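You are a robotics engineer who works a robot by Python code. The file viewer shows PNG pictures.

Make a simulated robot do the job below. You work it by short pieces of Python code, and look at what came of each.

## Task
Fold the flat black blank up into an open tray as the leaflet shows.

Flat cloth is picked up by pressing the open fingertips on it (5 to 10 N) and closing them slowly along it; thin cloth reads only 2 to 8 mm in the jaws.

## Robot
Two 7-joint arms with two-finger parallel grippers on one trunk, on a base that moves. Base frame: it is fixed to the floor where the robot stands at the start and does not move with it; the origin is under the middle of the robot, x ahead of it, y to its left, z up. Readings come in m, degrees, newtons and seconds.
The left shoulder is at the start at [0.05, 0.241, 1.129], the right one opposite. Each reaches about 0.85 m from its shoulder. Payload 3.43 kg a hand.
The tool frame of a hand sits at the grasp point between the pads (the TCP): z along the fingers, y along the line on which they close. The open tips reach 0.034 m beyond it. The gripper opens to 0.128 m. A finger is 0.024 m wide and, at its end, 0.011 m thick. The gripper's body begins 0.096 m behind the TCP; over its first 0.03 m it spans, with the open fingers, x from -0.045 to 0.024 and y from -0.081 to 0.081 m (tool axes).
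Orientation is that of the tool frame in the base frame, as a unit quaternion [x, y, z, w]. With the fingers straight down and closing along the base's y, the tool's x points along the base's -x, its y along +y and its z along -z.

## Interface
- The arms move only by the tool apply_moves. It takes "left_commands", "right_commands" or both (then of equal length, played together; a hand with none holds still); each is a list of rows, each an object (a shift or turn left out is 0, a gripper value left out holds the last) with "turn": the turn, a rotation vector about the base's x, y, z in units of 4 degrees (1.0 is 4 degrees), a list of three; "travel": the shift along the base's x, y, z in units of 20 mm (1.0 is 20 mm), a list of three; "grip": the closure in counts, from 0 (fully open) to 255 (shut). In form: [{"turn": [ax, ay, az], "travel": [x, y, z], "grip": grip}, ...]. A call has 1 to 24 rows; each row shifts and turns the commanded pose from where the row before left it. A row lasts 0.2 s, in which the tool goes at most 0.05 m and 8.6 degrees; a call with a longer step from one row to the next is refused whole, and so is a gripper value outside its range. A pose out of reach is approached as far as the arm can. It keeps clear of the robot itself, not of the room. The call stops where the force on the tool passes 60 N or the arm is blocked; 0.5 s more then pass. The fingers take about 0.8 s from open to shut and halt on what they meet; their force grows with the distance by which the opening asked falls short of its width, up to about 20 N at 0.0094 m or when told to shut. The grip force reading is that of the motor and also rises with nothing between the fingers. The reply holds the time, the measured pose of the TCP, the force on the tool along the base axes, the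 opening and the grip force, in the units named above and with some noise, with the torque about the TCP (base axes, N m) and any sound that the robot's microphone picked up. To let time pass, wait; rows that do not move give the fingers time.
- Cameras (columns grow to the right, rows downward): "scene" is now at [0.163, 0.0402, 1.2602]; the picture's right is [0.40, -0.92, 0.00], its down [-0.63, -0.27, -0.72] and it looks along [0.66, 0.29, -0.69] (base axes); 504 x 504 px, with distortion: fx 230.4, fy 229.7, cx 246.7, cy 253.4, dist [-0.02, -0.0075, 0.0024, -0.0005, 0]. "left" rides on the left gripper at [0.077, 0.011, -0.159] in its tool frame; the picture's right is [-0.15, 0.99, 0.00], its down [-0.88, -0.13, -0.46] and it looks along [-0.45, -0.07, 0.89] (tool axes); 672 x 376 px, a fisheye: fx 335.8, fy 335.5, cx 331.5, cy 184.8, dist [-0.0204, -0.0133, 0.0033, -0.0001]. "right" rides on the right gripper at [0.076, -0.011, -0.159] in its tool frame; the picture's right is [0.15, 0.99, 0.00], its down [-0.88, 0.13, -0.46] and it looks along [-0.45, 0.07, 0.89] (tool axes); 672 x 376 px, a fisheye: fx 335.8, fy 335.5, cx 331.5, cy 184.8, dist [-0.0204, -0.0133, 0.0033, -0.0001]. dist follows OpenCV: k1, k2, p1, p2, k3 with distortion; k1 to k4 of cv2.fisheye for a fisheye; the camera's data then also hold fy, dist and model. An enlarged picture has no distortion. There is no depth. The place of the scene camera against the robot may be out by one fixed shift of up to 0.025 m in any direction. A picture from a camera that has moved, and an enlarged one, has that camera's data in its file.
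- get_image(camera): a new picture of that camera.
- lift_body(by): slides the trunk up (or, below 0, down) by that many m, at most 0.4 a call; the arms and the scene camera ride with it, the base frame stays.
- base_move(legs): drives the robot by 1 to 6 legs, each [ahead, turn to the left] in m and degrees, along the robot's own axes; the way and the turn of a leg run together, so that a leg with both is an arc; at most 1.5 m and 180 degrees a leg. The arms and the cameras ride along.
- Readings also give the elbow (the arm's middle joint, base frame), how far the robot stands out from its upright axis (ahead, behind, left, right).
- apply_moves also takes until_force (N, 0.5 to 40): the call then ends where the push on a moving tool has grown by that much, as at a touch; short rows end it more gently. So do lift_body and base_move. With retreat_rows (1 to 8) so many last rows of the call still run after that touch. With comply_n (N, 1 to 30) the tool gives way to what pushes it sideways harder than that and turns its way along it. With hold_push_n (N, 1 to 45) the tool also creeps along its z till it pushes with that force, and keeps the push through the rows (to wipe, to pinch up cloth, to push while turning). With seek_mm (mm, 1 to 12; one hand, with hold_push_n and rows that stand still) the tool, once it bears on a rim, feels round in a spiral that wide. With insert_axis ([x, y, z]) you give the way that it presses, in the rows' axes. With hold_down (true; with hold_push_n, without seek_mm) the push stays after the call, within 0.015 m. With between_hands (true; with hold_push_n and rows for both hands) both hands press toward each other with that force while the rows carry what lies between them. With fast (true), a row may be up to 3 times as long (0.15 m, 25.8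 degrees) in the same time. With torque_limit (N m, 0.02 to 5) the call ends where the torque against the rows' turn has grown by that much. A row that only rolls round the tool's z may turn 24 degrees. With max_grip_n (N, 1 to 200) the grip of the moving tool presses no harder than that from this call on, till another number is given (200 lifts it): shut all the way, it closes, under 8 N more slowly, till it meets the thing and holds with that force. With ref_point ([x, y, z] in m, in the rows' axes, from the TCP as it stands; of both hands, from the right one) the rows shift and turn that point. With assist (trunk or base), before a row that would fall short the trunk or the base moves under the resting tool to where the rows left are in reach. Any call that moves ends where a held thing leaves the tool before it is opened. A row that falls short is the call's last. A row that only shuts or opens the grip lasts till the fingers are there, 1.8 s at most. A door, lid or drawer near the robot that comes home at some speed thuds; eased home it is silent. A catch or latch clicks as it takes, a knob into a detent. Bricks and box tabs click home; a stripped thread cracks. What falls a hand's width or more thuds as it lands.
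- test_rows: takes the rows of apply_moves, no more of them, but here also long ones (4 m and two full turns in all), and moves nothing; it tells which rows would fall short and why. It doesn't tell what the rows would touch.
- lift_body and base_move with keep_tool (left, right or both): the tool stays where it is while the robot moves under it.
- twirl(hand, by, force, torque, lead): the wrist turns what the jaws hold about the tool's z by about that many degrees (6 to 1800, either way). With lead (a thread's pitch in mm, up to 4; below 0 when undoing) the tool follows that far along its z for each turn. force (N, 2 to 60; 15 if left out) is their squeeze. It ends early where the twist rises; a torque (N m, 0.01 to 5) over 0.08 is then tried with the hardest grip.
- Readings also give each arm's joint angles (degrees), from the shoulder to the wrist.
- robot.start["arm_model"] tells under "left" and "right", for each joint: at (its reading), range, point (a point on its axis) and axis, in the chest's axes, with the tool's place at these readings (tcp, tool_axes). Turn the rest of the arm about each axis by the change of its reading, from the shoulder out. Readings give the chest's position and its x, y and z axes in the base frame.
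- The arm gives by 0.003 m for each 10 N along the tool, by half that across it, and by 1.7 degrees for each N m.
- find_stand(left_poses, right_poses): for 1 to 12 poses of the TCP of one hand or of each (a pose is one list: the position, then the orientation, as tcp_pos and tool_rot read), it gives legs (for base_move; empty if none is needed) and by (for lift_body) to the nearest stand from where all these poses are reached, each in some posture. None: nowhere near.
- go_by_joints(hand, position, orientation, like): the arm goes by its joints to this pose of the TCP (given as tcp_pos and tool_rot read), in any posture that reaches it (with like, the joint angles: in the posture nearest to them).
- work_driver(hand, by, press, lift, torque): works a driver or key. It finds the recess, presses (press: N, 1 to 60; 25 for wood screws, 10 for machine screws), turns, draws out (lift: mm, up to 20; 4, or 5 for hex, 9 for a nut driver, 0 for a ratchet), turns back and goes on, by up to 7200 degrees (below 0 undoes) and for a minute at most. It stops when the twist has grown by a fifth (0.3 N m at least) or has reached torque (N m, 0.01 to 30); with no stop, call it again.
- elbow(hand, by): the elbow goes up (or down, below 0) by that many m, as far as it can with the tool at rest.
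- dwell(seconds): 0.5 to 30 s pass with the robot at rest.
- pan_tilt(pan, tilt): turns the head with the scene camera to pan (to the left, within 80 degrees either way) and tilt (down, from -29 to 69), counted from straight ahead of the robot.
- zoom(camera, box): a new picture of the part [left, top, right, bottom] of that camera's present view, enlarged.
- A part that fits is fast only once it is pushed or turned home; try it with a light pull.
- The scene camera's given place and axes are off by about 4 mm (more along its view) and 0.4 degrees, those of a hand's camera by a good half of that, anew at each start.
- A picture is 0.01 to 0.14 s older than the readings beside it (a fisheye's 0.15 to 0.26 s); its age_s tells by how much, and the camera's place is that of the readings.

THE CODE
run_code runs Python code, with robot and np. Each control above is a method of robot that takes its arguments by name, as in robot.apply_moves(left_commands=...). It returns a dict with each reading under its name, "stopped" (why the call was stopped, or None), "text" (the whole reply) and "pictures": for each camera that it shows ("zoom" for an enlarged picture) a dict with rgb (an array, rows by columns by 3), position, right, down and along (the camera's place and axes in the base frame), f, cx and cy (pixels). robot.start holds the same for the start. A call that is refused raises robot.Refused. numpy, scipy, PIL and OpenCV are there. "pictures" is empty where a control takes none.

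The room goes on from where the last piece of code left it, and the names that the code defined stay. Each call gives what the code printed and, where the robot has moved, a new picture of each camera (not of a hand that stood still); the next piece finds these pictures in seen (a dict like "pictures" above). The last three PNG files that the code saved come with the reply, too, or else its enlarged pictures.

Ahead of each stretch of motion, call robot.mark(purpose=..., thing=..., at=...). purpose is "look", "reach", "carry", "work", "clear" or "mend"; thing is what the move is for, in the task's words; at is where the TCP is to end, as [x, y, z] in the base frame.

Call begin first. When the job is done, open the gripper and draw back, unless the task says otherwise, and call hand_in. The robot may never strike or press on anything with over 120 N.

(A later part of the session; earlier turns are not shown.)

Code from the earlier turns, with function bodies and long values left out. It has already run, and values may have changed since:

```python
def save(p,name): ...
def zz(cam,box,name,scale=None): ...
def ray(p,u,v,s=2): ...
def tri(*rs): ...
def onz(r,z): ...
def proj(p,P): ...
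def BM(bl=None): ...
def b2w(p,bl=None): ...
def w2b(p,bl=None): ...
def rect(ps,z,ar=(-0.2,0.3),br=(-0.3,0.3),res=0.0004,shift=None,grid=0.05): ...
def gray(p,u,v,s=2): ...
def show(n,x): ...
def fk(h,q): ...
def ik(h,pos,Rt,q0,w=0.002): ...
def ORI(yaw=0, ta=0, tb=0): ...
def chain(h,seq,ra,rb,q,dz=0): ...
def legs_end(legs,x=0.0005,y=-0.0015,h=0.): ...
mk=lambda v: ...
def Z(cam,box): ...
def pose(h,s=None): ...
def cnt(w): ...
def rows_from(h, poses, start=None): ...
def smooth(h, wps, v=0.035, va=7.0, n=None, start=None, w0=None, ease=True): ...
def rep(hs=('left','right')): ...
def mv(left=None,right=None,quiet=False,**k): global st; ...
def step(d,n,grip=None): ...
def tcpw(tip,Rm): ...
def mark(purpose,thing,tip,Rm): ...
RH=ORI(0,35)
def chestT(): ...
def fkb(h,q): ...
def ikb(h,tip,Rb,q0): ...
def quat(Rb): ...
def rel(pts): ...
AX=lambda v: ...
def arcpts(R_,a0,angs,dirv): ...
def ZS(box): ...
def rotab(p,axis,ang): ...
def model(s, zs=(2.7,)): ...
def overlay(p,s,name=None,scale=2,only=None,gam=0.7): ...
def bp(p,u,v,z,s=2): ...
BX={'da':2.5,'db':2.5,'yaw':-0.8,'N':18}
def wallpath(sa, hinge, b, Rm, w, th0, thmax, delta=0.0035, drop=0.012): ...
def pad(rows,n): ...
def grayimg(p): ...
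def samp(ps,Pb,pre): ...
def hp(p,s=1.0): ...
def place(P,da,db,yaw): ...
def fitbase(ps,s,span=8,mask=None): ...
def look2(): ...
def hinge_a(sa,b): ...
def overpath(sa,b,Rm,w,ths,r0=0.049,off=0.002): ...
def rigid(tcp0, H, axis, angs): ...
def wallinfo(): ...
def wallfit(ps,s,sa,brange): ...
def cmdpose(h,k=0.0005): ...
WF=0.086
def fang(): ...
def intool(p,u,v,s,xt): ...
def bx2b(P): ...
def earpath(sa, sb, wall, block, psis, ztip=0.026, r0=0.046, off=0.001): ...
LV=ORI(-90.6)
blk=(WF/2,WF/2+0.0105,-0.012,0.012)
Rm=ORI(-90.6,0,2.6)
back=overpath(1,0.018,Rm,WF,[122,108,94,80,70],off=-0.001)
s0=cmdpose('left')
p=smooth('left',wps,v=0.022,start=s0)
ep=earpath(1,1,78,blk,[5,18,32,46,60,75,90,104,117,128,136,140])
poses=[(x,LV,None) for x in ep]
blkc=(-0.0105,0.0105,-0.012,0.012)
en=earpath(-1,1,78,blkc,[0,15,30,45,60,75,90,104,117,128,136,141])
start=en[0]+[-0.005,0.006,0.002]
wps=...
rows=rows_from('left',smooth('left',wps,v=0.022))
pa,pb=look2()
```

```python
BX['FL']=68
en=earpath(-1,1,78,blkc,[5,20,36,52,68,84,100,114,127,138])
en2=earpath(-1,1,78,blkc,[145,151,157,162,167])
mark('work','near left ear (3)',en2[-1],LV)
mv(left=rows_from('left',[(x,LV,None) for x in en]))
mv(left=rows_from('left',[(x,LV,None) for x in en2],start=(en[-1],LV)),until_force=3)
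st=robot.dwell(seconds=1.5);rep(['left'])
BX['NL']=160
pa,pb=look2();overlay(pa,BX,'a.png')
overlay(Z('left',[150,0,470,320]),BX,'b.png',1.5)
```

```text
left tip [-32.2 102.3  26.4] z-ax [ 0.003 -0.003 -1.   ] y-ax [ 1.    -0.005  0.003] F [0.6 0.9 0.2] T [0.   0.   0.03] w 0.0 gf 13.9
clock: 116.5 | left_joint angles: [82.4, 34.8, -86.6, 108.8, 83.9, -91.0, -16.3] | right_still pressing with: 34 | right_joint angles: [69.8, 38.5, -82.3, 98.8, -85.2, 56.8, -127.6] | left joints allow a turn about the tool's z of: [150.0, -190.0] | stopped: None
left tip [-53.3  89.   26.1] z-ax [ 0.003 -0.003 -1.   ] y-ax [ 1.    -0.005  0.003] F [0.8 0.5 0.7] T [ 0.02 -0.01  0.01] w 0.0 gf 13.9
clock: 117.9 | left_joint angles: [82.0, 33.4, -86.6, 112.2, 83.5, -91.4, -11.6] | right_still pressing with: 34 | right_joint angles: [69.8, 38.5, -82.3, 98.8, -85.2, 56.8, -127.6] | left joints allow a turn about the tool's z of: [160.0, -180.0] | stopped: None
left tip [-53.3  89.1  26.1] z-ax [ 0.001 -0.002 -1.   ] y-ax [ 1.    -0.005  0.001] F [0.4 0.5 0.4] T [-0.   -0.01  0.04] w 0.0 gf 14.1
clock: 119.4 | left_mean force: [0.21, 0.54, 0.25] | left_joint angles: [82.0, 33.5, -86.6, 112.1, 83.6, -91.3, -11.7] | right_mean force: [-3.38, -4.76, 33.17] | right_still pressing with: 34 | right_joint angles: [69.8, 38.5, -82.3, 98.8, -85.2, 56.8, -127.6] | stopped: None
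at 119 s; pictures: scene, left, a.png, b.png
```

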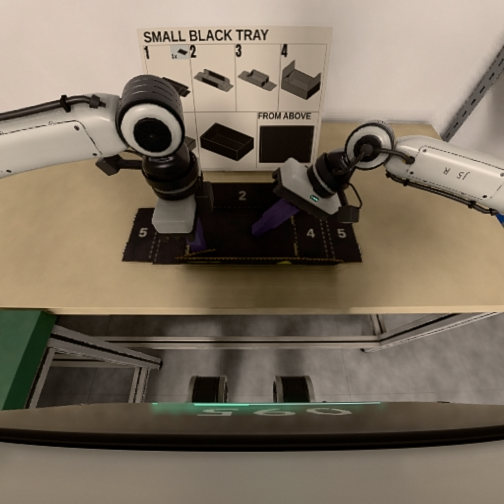

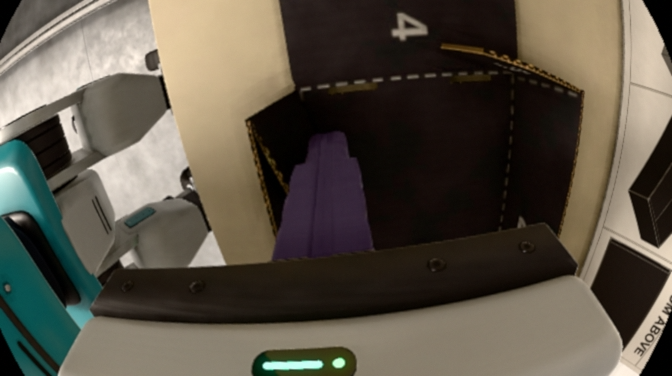

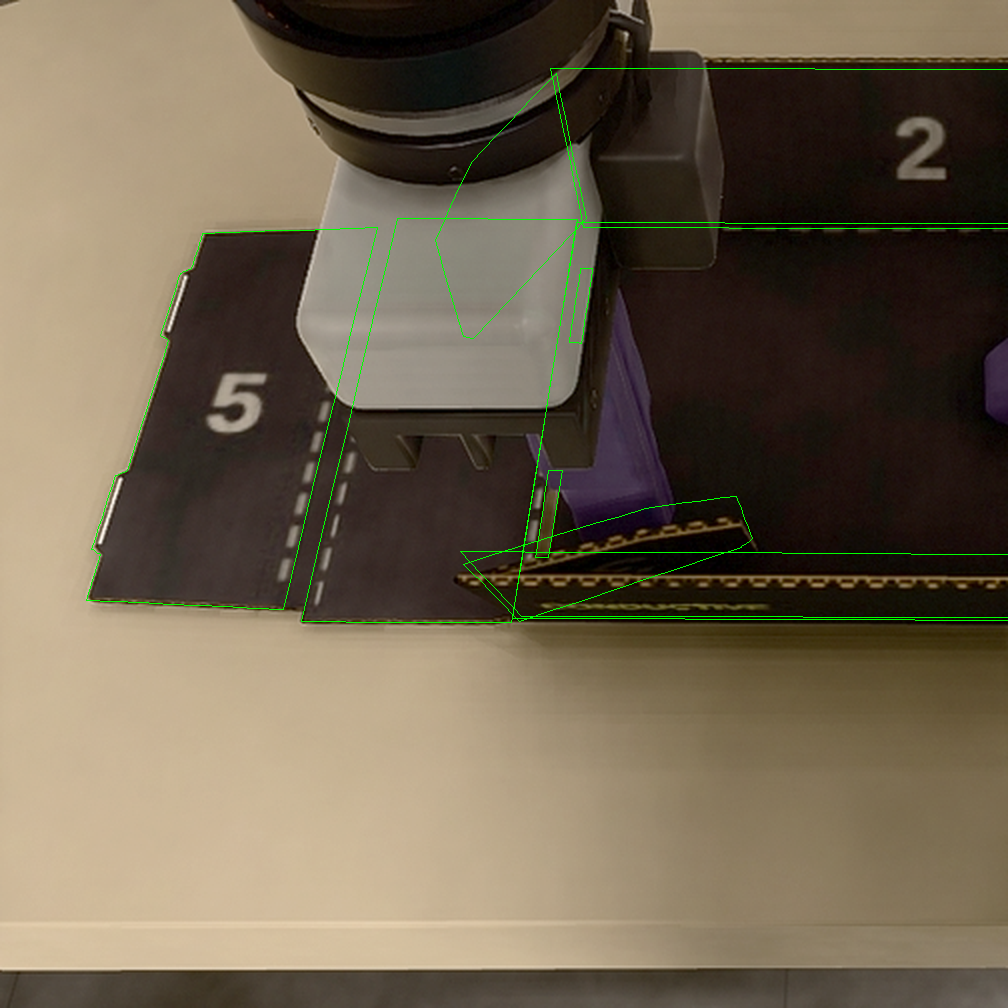

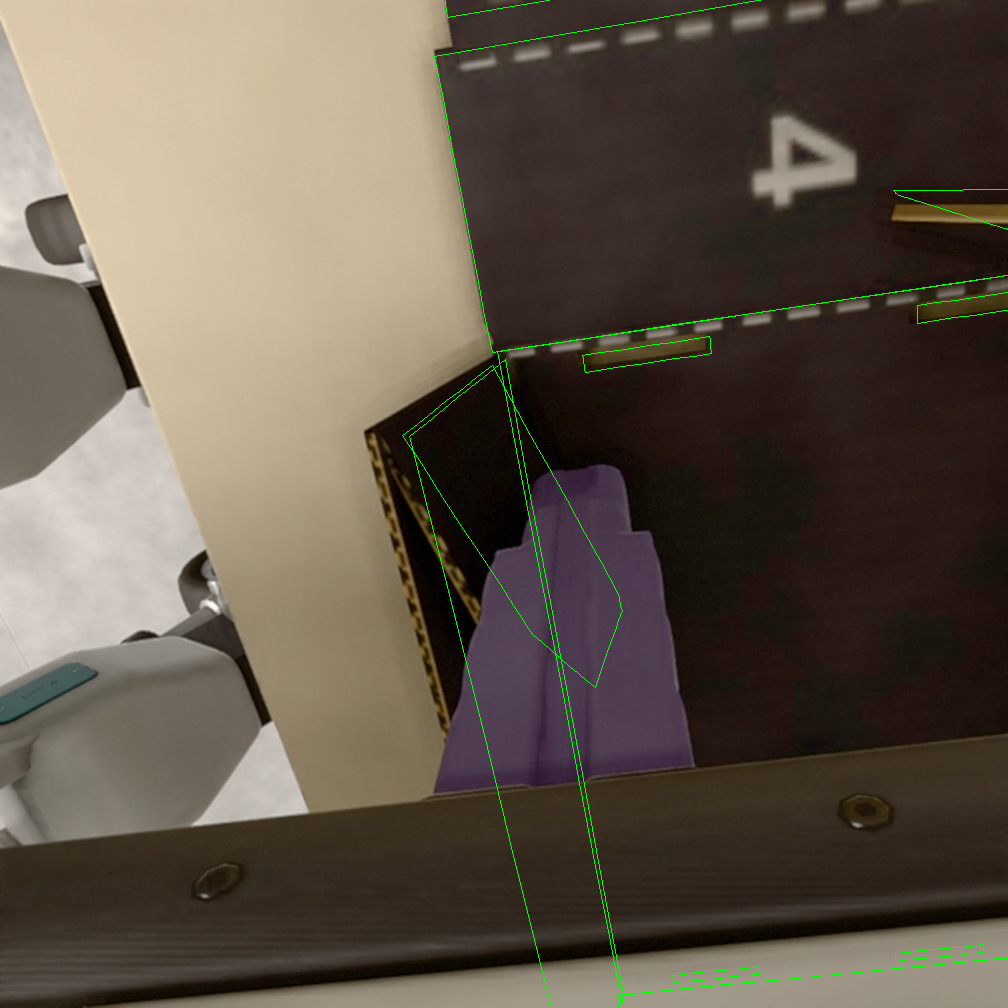

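```python
bk=earpath(-1,1,78,blkc,[145,122,100,80,66])
ef_=earpath(1,1,78,blkc,[62])[0]
mark('reach','far left ear (3)',ef_,LV)
wps=[(x,LV,None) for x in bk[:4]]+[([-0.028,0.163,0.026],LV,None),([0.012,0.171,0.026],LV,None),(ef_+[0,0.003,0],LV,None)]
rows=rows_from('left',smooth('left',wps,v=0.024));print(len(rows),ef_)
mv(left=rows)
BX['NL']=80
pa,pb=look2();overlay(pa,BX,'a.png')
overlay(Z('left',[60,0,400,340]),BX,'b.png',1.5)
```

```text
11 [0.0683 0.1575 0.026 ]
left tip [ 67.5 158.8  26.7] z-ax [-0.002 -0.004 -1.   ] y-ax [ 1.    -0.013 -0.002] F [-0.5  0.7 -0.5] T [ 0.01  0.02 -0.01] w 0.0 gf 13.9
clock: 121.9 | left_joint angles: [83.3, 34.4, -85.4, 86.0, 84.7, -90.3, -39.2] | right_still pressing with: 34 | right_joint angles: [69.9, 38.5, -82.2, 98.9, -85.2, 56.9, -127.5] | left joints allow a turn about the tool's z of: [130.0, -210.0] | stopped: None
at 122 s; pictures: scene, left, a.png, b.png
```

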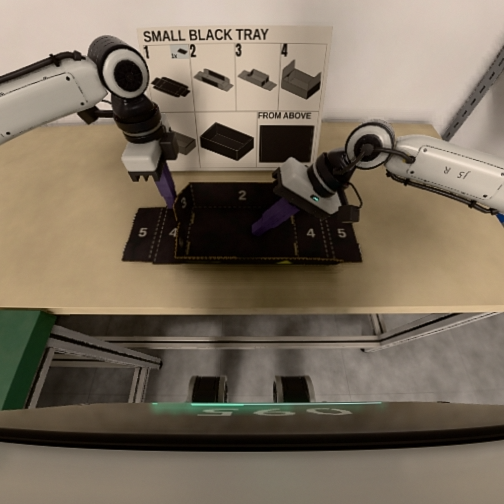

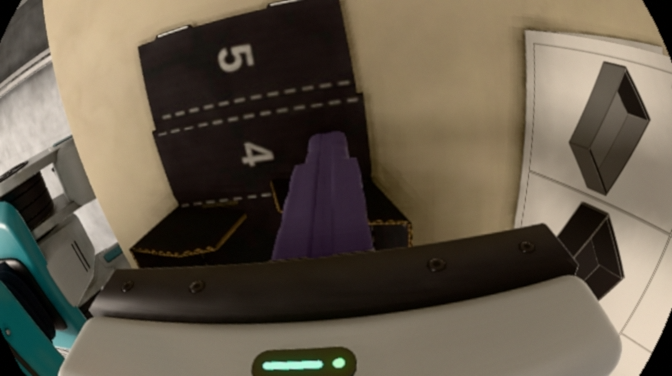

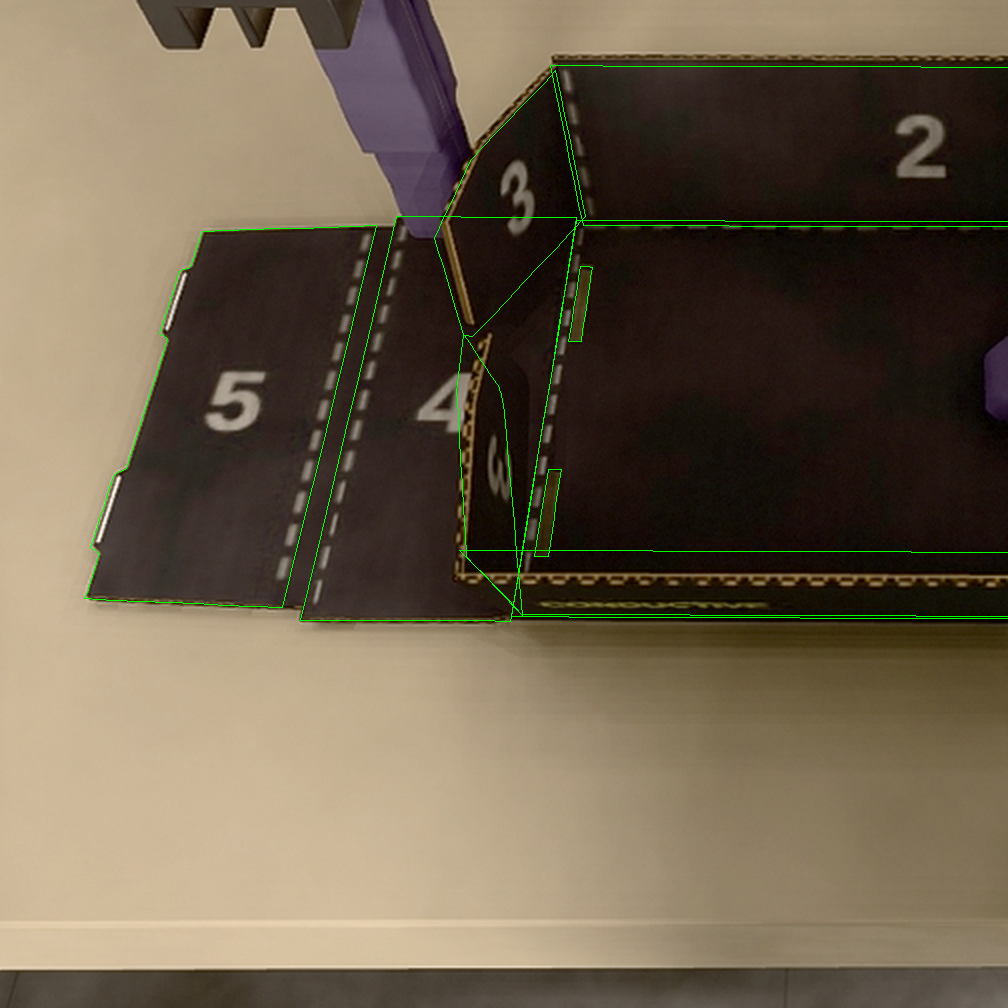

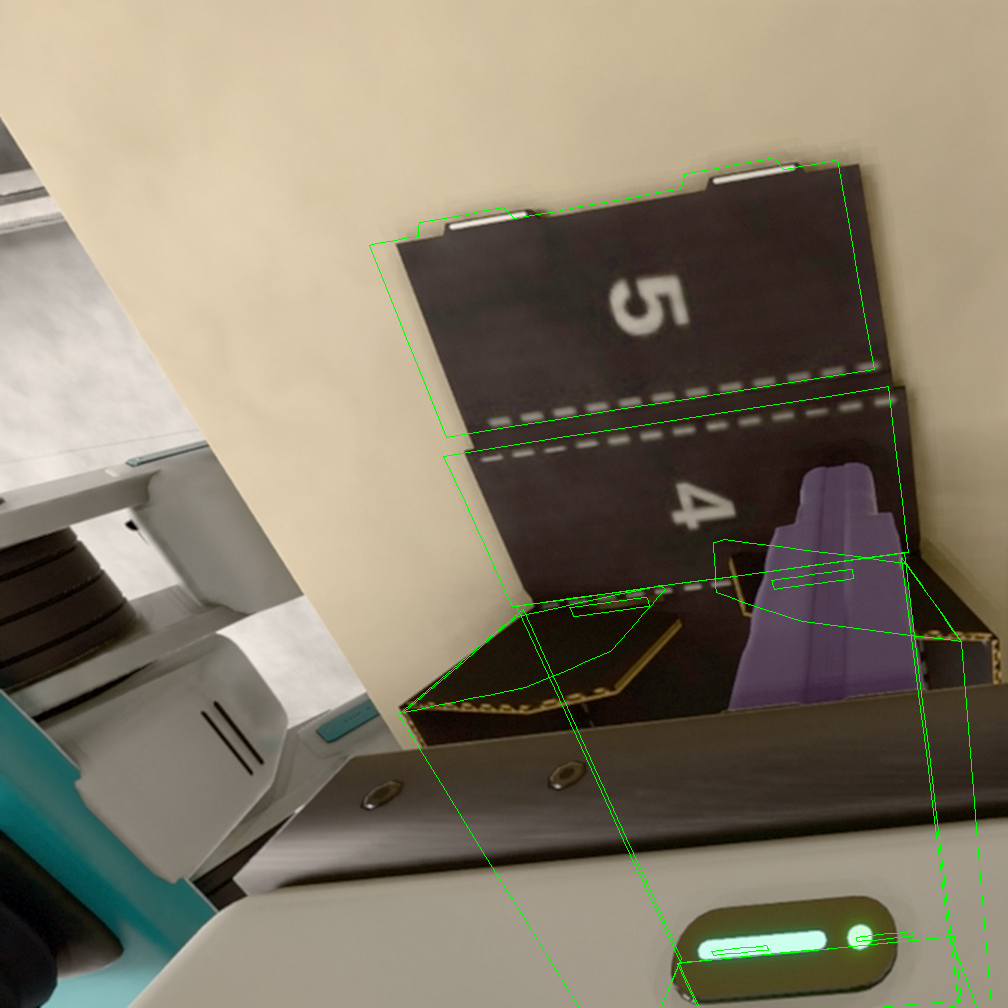

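```python
BX.update(N=71,NL=88,F=75,FL=70)
ps=[72,88,104,118,131,142,151,158,163,165]
zt=[0.024,0.021,0.018,0.015,0.013,0.012,0.012,0.012,0.012,0.012]
ep=np.vstack([earpath(1,1,75,blkc,[p_],ztip=z_) for p_,z_ in zip(ps,zt)])
mark('work','far left ear (3)',ep[-1],LV)
poses=[(x,LV,None) for x in ep]
mv(left=rows_from('left',poses+[poses[-1]]*6))
BX['FL']=162
pa,pb=look2();overlay(pa,BX,'a.png')
overlay(Z('left',[150,0,470,320]),BX,'b.png',1.5)
```

```text
left tip [65.8 89.4 11.2] z-ax [ 0.004 -0.002 -1.   ] y-ax [ 1.    -0.013  0.004] F [-0.1  0.3  0.6] T [0.01 0.04 0.  ] w 0.0 gf 14.5
clock: 125.2 | left_mean force: [-0.63, 0.12, -0.11] | left_joint angles: [82.4, 24.0, -86.9, 81.7, 83.2, -89.0, -33.0] | right_mean force: [-3.29, -4.61, 33.02] | right_still pressing with: 34 | right_joint angles: [69.9, 38.5, -82.2, 98.9, -85.2, 56.8, -127.6] | left joints allow a turn about the tool's z of: [140.0, -210.0] | stopped: None
at 125 s; pictures: scene, left, a.png, b.png
```

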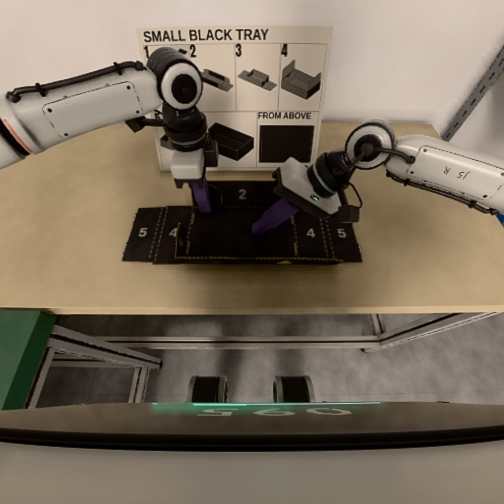

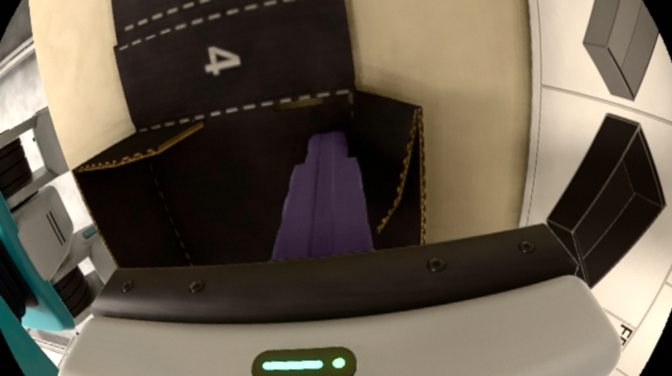

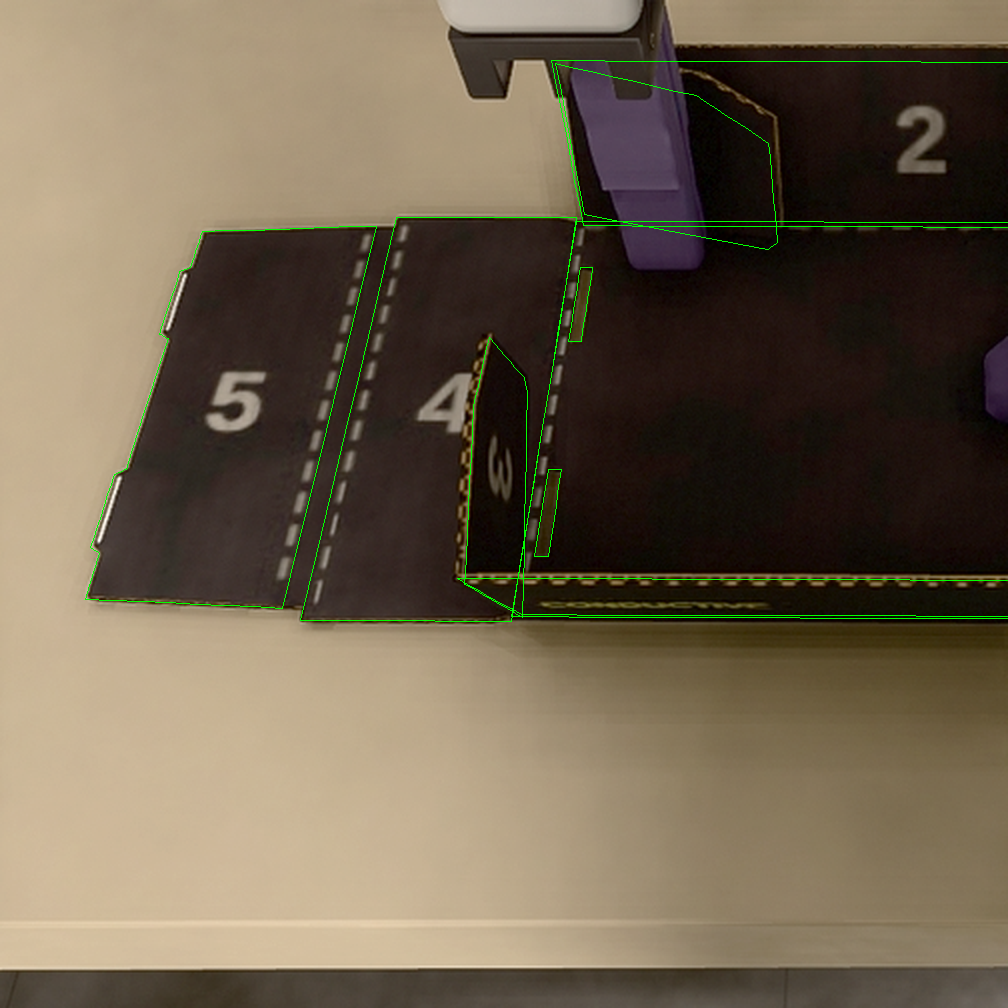

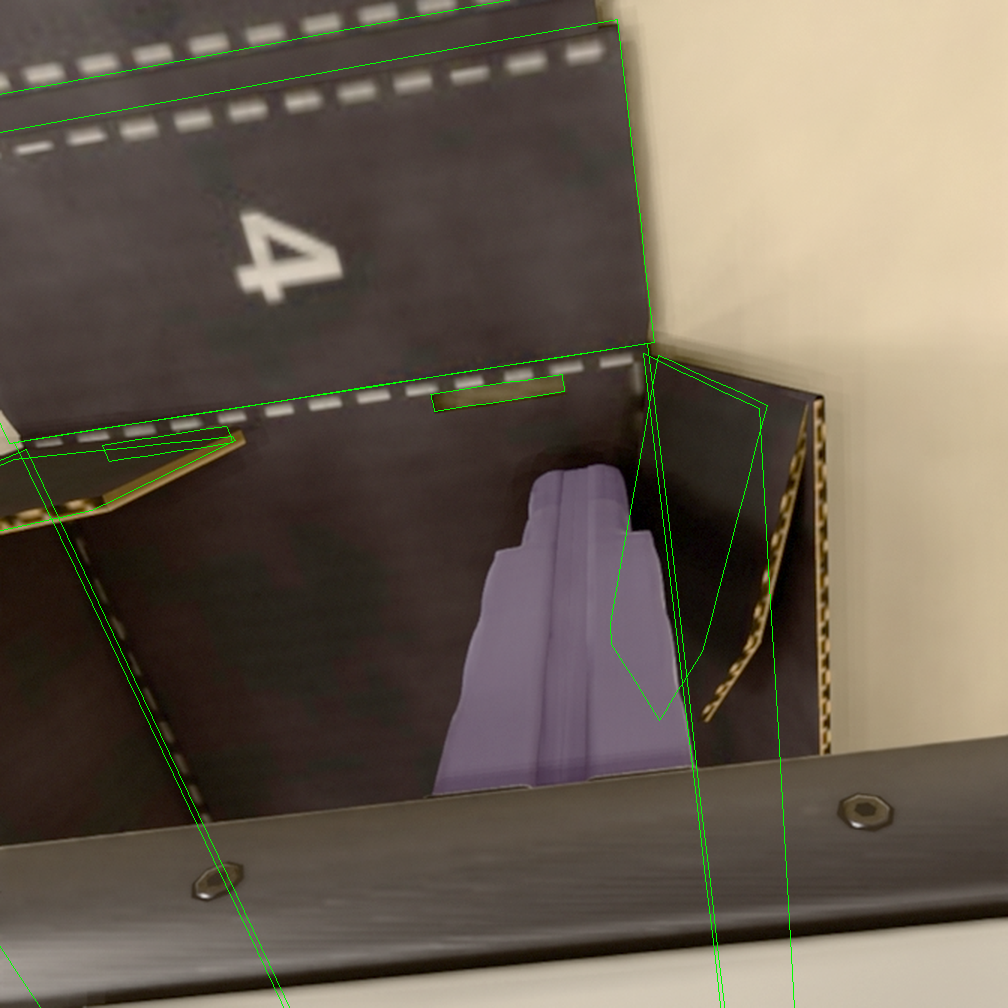

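```python
BX.update(F=67,FL=88)
LH=ORI(-90.5,-30);RV=ORI(-0.5)
bk=[earpath(1,1,70,blkc,[p_],ztip=z_)[0] for p_,z_ in ((140,0.014),(112,0.02),(86,0.03))]
wl=[(x,LV,None) for x in bk]+[(bk[-1]+[-0.002,0.006,0.035],LV,0.0),([0.040,0.135,0.092],ORI(-90.5,-6),0.02),([0.016,0.075,0.082],ORI(-90.5,-20),0.05),([0.008,0.034,0.040],LH,0.06),([0.008,0.028,0.016],LH,0.06)]
blkr=(-0.012,0.012,-0.0105,0.0105)
er=earpath(-1,-1,71,blkr,[0],ztip=0.033)[0];startR=er+[-0.006,-0.003,0];print(startR)
t,Rm=pose('right');s0R=(t+[0.002,0.002,-0.022],RH)
wr=[(t+[0,0,0.012],RH,None),([0.0,-0.050,0.065],ORI(0,26),None),([-0.05,-0.115,0.092],ORI(0,10),None),([-0.108,-0.158,0.080],RV,None),(startR,RV,None)]
pl=smooth('left',wl,v=0.025,n=20);pr=smooth('right',wr,v=0.025,n=20,start=s0R)
lr=rows_from('left',pl);rr=rows_from('right',pr,start=s0R)
print(robot.test_rows(left_commands=lr,right_commands=rr)['text'])
for a_,b_ in zip(pl,pr):print(np.round(a_[0]*1000),np.round(b_[0]*1000))
```

```text
[-0.1102 -0.1629  0.033 ]
every row is in reach
[56. 95. 12.] [ 10. -24.  -7.]
[ 48. 102.  14.] [ 10. -25.   5.]
[ 41. 113.  18.] [  9. -26.  18.]
[ 42. 124.  22.] [  7. -29.  32.]
[ 57. 135.  26.] [  5. -36.  47.]
[ 62. 141.  34.] [  2. -45.  60.]
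[ 61. 144.  51.] [ -2. -54.  69.]
[ 60. 145.  68.] [ -9. -66.  76.]
[ 50. 141.  85.] [-19. -80.  83.]
[ 39. 134.  92.] [-31. -94.  88.]
[ 31. 121.  91.] [ -43. -108.   91.]
[ 24. 104.  88.] [ -55. -120.   92.]
[19. 86. 85.] [ -72. -132.   91.]
[15. 72. 81.] [ -88. -144.   88.]
[12. 59. 72.] [-101. -152.   85.]
[10. 47. 61.] [-108. -158.   81.]
[ 8. 38. 49.] [-109. -160.   73.]
[ 8. 33. 38.] [-110. -162.   61.]
[ 8. 30. 27.] [-110. -163.   47.]
[ 8. 28. 16.] [-110. -163.   33.]
at 125 s; pictures: scene
```

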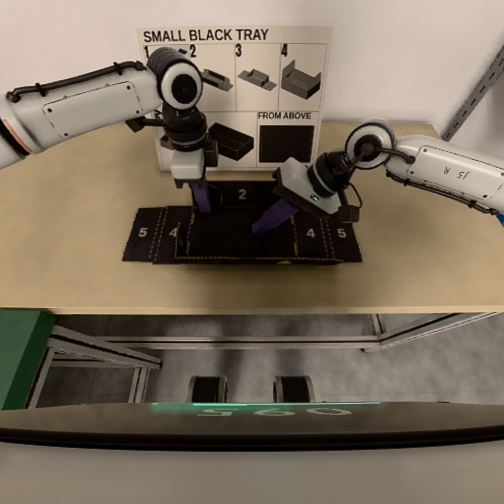

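```python
pr=smooth('right',wr[:-1],v=0.025,n=15,start=s0R)
rr=[{'travel':[0,0,0]} for i in range(5)]+rows_from('right',pr,start=s0R)
mark('reach','bottom panel, to hold it; near right ear (3)',[0.008,0.028,0.008],LH)
mv(left=lr,right=rr)
mark('work','hold down the bottom panel',[0.008,0.028,0.008],LH)
mv(left=step([0,0,-0.014],7),until_force=3)
mv(left=step([0,0,0],5),hold_push_n=22,hold_down=True,insert_axis=[0,0,-1])
pa,pb=look2();print(fitbase([pa,pb],BX,6),BX);overlay(pa,BX,'a.png');overlay(pb,BX,'b.png')
```

```text
left tip [ 9.5 27.  16.5] z-ax [-0.006 -0.498 -0.867] y-ax [ 1.    -0.007 -0.002] F [-0.1  0.2 -0.4] T [-0.03 -0.   -0.02] w 0.0601 gf 0.0
right tip [-112.2 -162.2   82.6] z-ax [-0.002  0.    -1.   ] y-ax [0.013 1.    0.   ] F [-0.4 -0.2  0.7] T [-0.01 -0.01 -0.04] w 0.0 gf 14.9
clock: 130.6 | left_joint angles: [70.4, 39.8, -77.7, 100.6, 91.8, -67.0, -34.5] | right_joint angles: [93.8, 43.9, -88.2, 127.8, -85.0, 91.9, -95.4] | left joints allow a turn about the tool's z of: [130.0, -200.0] | right joints allow a turn about the tool's z of: [270.0, -70.0] | stopped: None
left tip [ 8.3 27.2  8.7] z-ax [-0.006 -0.498 -0.867] y-ax [ 1.    -0.007 -0.002] F [0.2 1.2 0.5] T [ 0.   -0.03  0.04] w 0.0599 gf 0.0
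clock: 132.5 | left_joint angles: [69.5, 39.8, -78.0, 100.3, 91.1, -66.3, -35.0] | right_joint angles: [93.8, 43.9, -88.2, 127.8, -85.0, 91.9, -95.4] | left joints allow a turn about the tool's z of: [130.0, -200.0] | stopped in row 7 (left hand): the force on the tool changed by as much as was asked; the commanded pose now lies on the row's line, as far along as the tool got | stopped: stopped in row 7 (left hand): the force on the tool changed by as much as was asked; the commanded pose now lies on the row's line, as far along as the tool got
left tip [ 8.6 27.   8.3] z-ax [-0.003 -0.505 -0.863] y-ax [ 1.    -0.008  0.001] F [-4.6  5.3 22.2] T [0.01 0.19 0.01] w 0.0596 gf 0.1
clock: 133.7 | left_mean force: [-4.02, 3.24, 15.87] | left_still pressing with: 22 | left_joint angles: [69.0, 39.9, -77.7, 99.9, 91.3, -65.9, -35.6] | right_mean force: [0.22, 0.05, 0.03] | right_joint angles: [93.8, 43.9, -88.3, 127.8, -85.1, 91.8, -95.4] | left joints allow a turn about the tool's z of: [130.0, -200.0] | stopped: None
0.5069398969712611 {'da': np.float64(6.9), 'db': np.float64(2.9), 'yaw': np.float64(-0.75), 'N': 71, 'F': 67, 'FL': 88, 'NL': 88}
at 134 s; pictures: scene, right, left, a.png, b.png
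```

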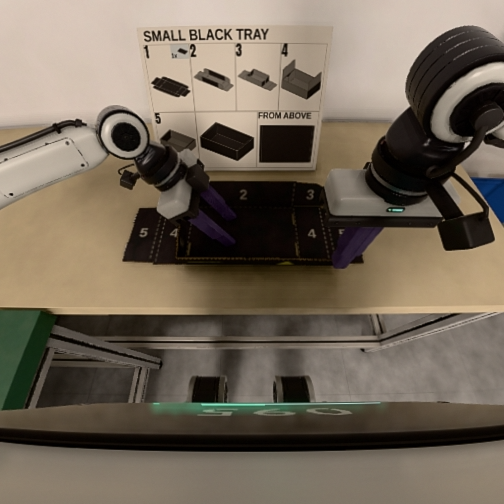

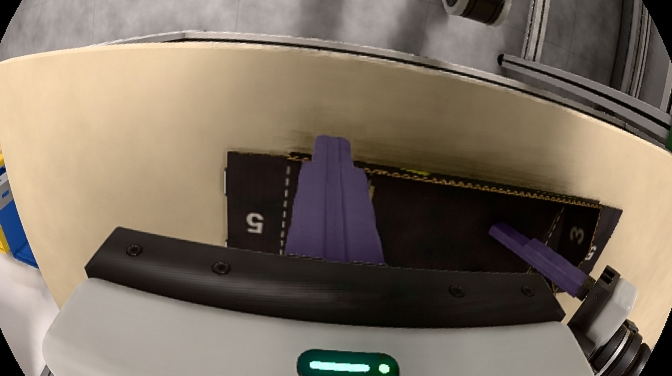

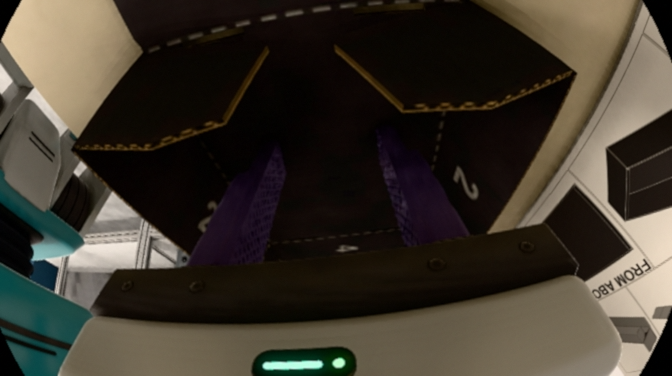

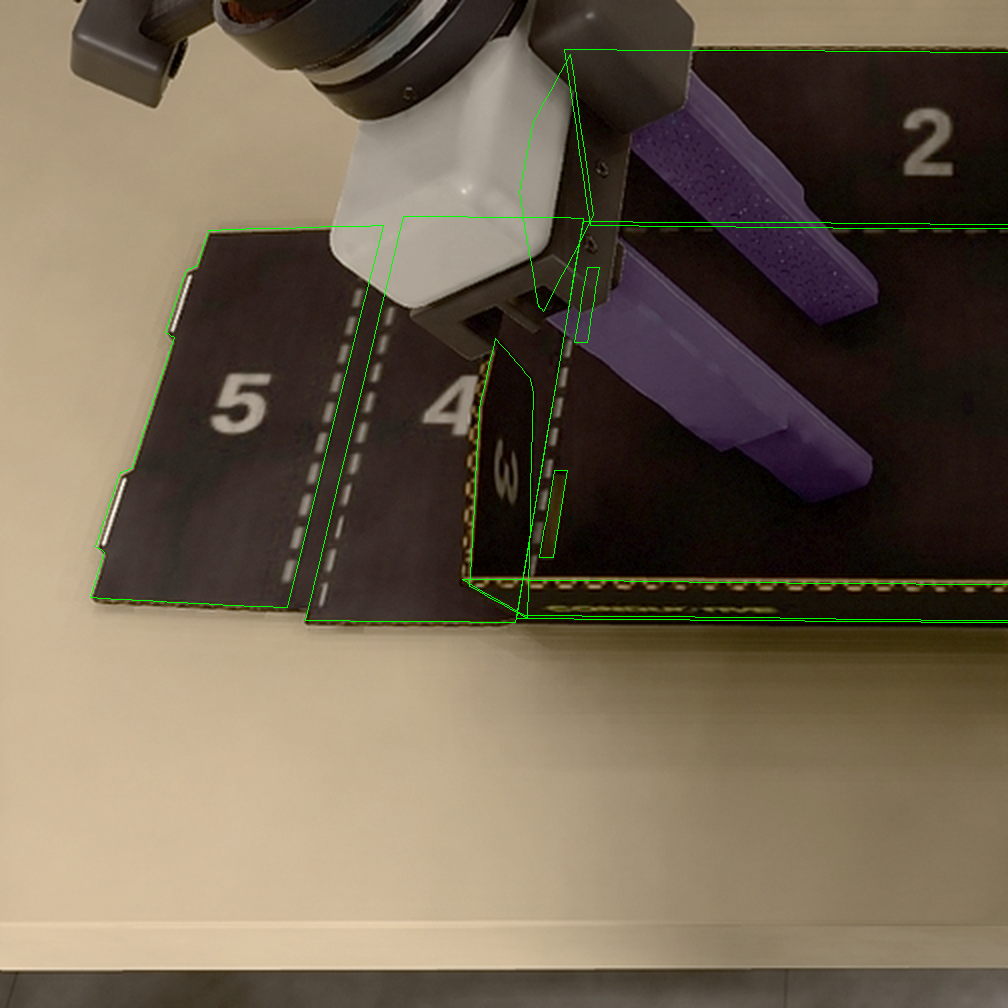

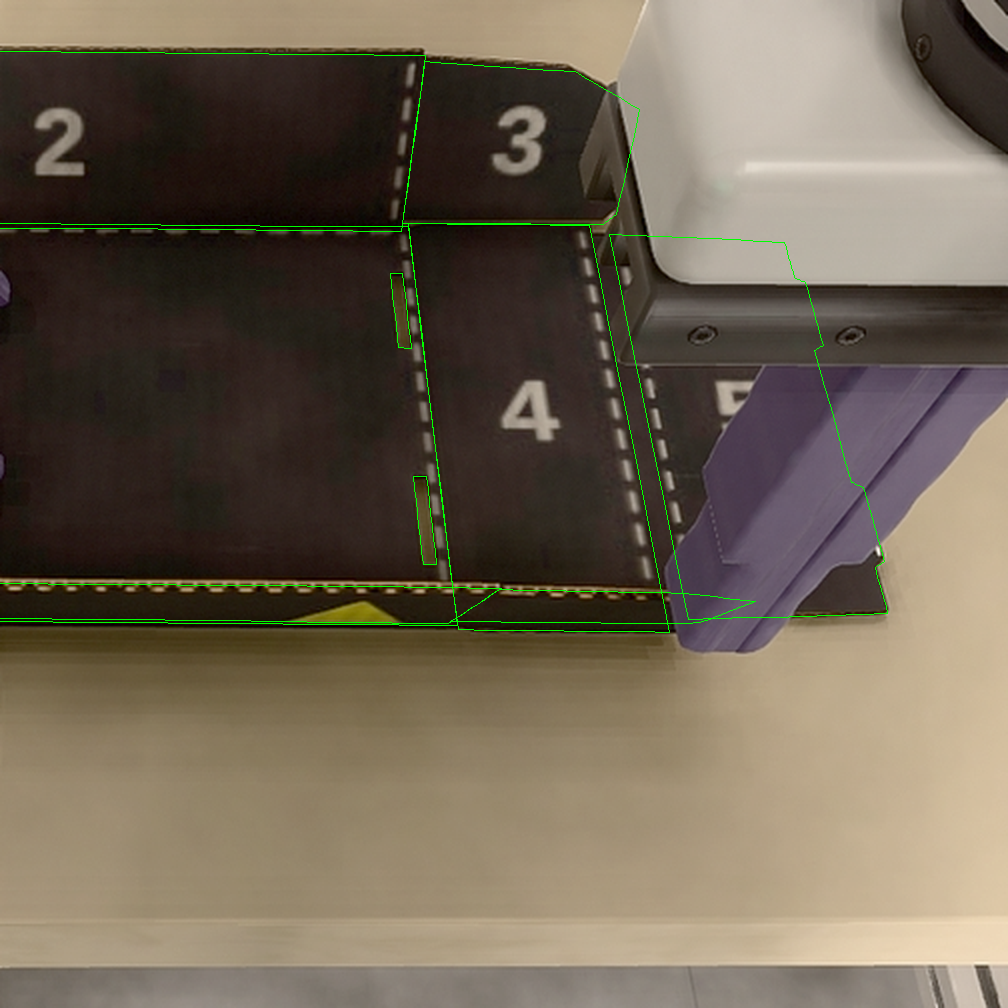

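```python
overlay(Z('left',[60,0,600,376]),BX,'b.png',1.5)
RV=ORI(-0.7)
ps=[8,24,40,56,72,88,104,118,131,142,151,158,163,166]
en=earpath(-1,-1,74,blkr,ps,ztip=0.032)
e0=earpath(-1,-1,71,blkr,[0],ztip=0.032)[0]+[-0.004,-0.002,0]
mark('work','near right ear (3)',en[-1],RV)
poses=[(e0+[-0.001,0,0.034],RV,None),(e0+[0,0,0.014],RV,None),(e0+[0,0,0.002],RV,None)]+[(x,RV,None) for x in en]
rows=rows_from('right',poses+[poses[-1]]*6);print(robot.test_rows(right_commands=rows)['text'])
mv(right=rows)
BX['NR']=163
pa,pb=look2();overlay(pb,BX,'a.png')
overlay(Z('right',[180,0,500,320]),BX,'c.png',1.5)
```

```text
every row is in reach
right tip [-57.1 -77.7  30.8] z-ax [ 0.  0. -1.] y-ax [0.013 1.    0.   ] F [-0.3  0.1  0.5] T [-0.02  0.    0.02] w 0.0 gf 14.6
clock: 138.9 | left_mean force: [-4.81, 3.64, 20.9] | left_still pressing with: 22 | left_joint angles: [69.2, 39.9, -77.6, 100.0, 91.4, -66.1, -35.5] | right_mean force: [0.34, -0.37, 0.39] | right_joint angles: [88.4, 25.6, -92.3, 108.6, -92.3, 87.7, -96.3] | right joints allow a turn about the tool's z of: [270.0, -70.0] | stopped: None
at 139 s; pictures: scene, right, b.png, a.png, c.png
```

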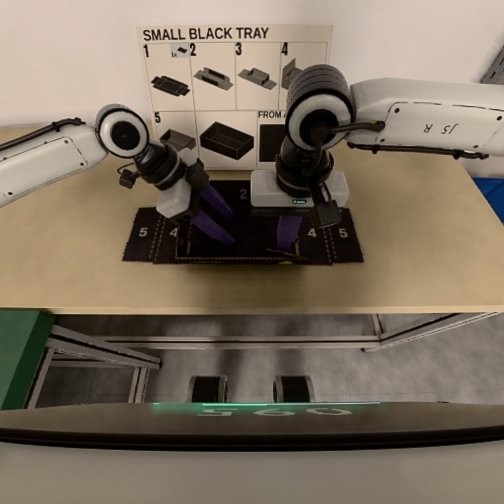

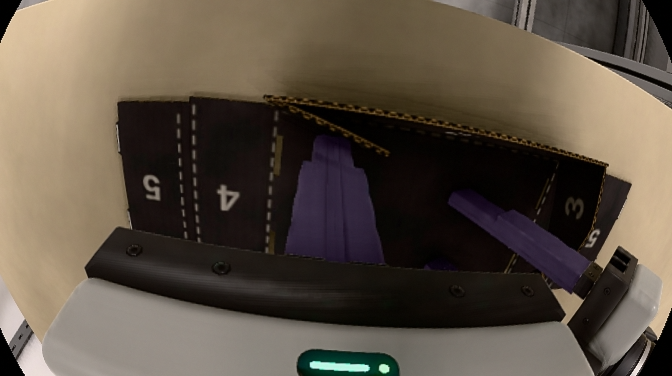

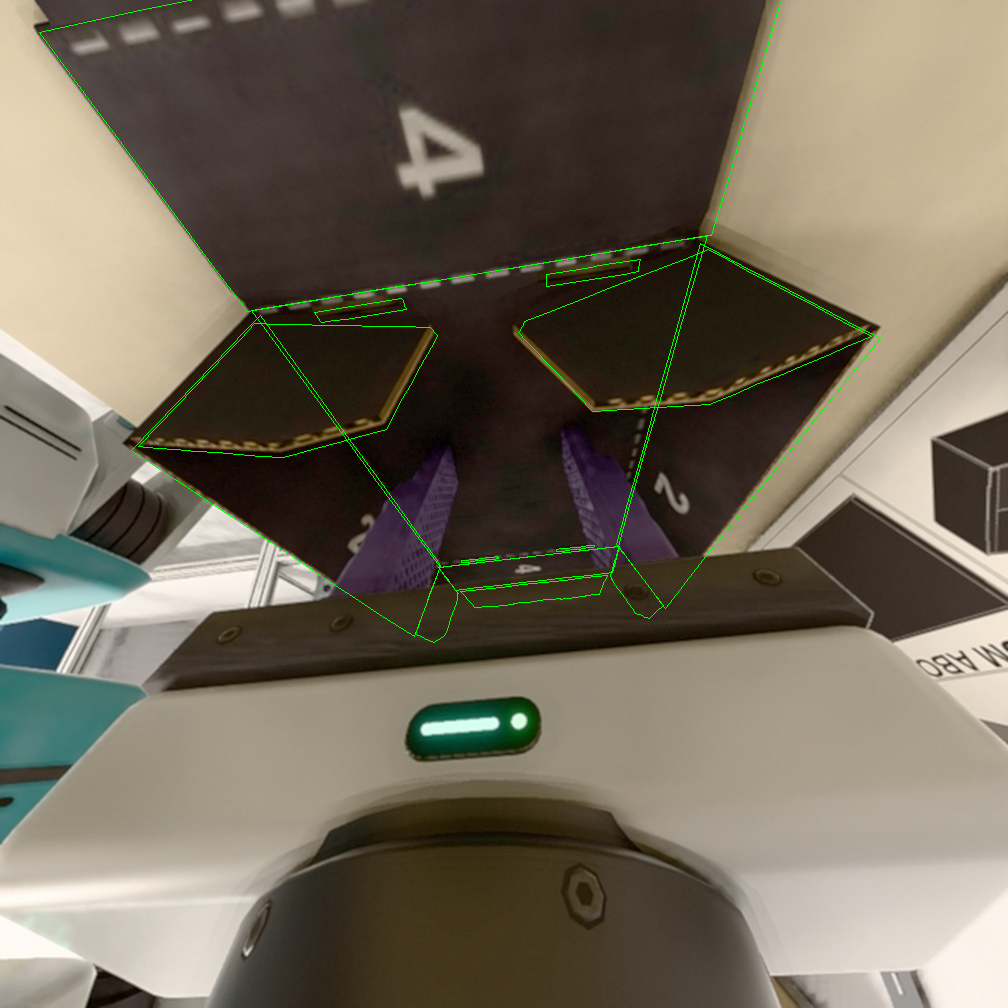

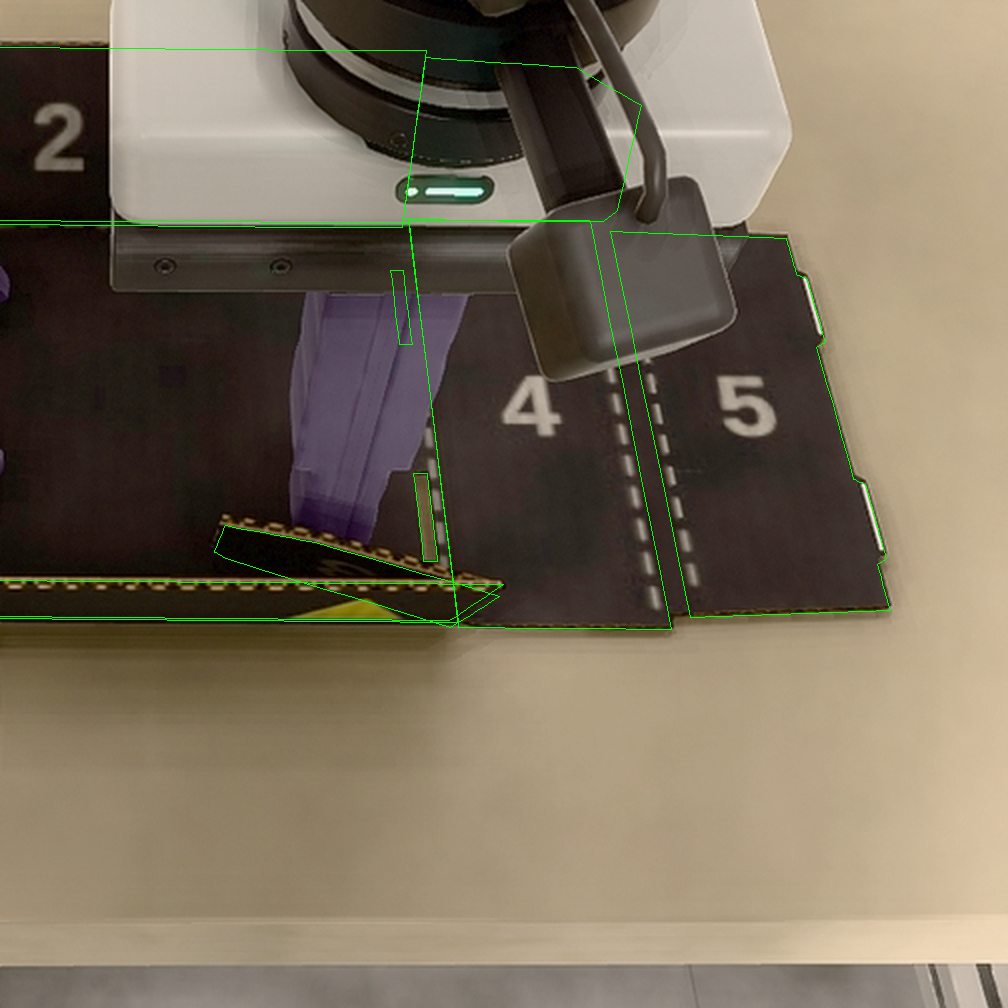

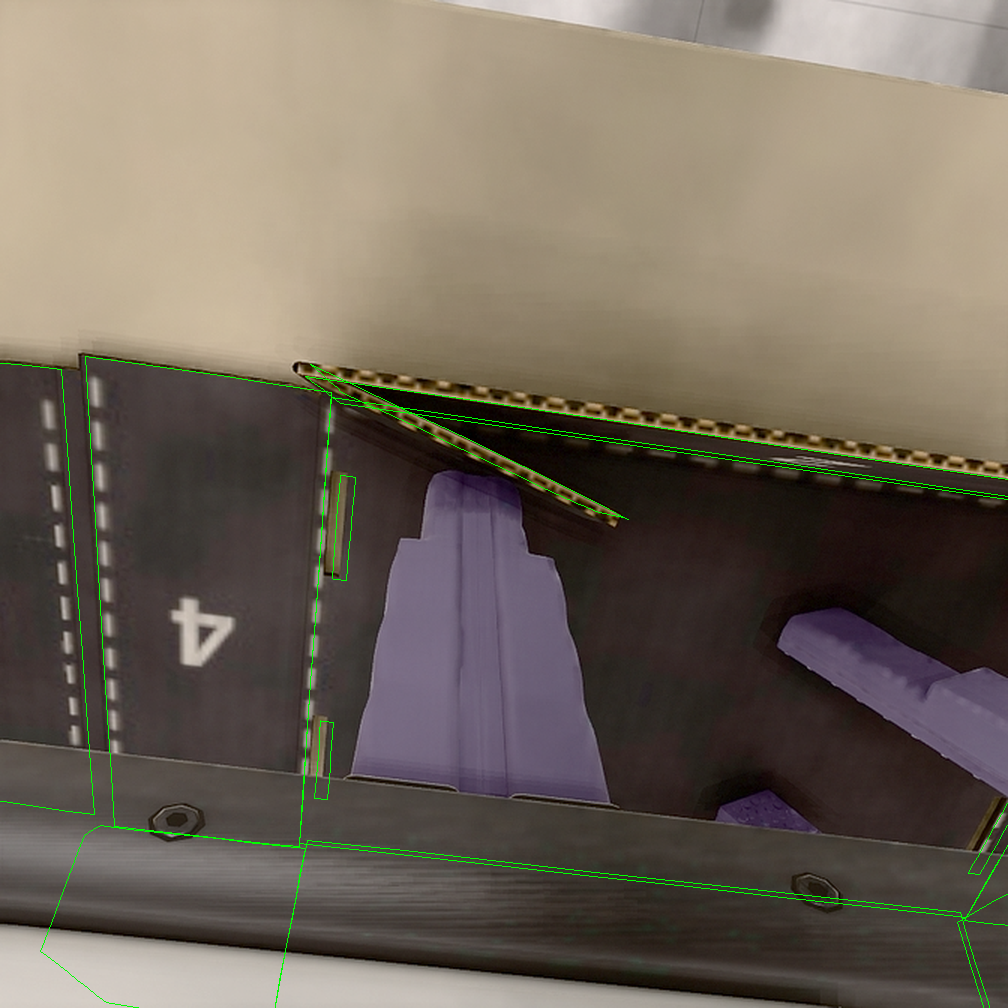

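```python
bk=earpath(-1,-1,72,blkr,[145,122,100,82],ztip=0.032)
e0=earpath(1,-1,67,blkr,[0],ztip=0.032)[0]+[0.004,-0.003,0];print(e0)
wps=[(x,RV,None) for x in bk]+[([-0.020,-0.165,0.032],RV,None),([0.045,-0.207,0.032],RV,None),([0.105,-0.212,0.032],RV,None),([e0[0]+0.002,-0.195,0.032],RV,None),(e0,RV,None)]
mark('reach','far right ear (3)',e0,RV)
rows=rows_from('right',smooth('right',wps,v=0.026));print(len(rows),robot.test_rows(right_commands=rows)['text'])
mv(right=rows)
ps=[8,24,40,56,72,88,104,118,131,142,151,158,163,166]
en=earpath(1,-1,72,blkr,ps,ztip=0.032)
mark('work','far right ear (3)',en[-1],RV)
poses=[(x,RV,None) for x in en]
rows=rows_from('right',poses+[poses[-1]]*6);print(robot.test_rows(right_commands=rows)['text'])
mv(right=rows)
BX.update(NR=87,FR=162)
pa,pb=look2();overlay(pb,BX,'a.png')
overlay(Z('right',[180,0,500,320]),BX,'c.png',1.5)
```

```text
[ 0.1243 -0.1669  0.032 ]
16 every row is in reach
right tip [ 124.9 -167.3   33.1] z-ax [-0.    -0.002 -1.   ] y-ax [ 0.013  1.    -0.002] F [0.7 0.4 0.2] T [-0.02  0.    0.02] w 0.0 gf 15.3
clock: 142.6 | left_still pressing with: 22 | left_joint angles: [68.8, 39.9, -77.8, 99.8, 91.1, -65.6, -35.8] | right_joint angles: [87.8, 22.4, -90.9, 65.7, -91.1, 87.8, -136.0] | right joints allow a turn about the tool's z of: [310.0, -30.0] | stopped: None
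every row is in reach
right tip [ 68.9 -80.3  32.3] z-ax [ 0.  0. -1.] y-ax [0.013 1.    0.   ] F [-0.9  0.9 -0.3] T [0.01 0.04 0.01] w 0.0 gf 14.3
clock: 146.6 | left_mean force: [-3.74, 3.73, 22.21] | left_still pressing with: 22 | left_joint angles: [68.8, 39.9, -77.8, 99.8, 91.1, -65.6, -35.9] | right_mean force: [-0.39, 0.09, -0.11] | right_joint angles: [87.4, 17.0, -90.8, 76.7, -92.0, 88.0, -119.7] | right joints allow a turn about the tool's z of: [290.0, -50.0] | stopped: None
at 147 s; pictures: scene, right, a.png, c.png
```

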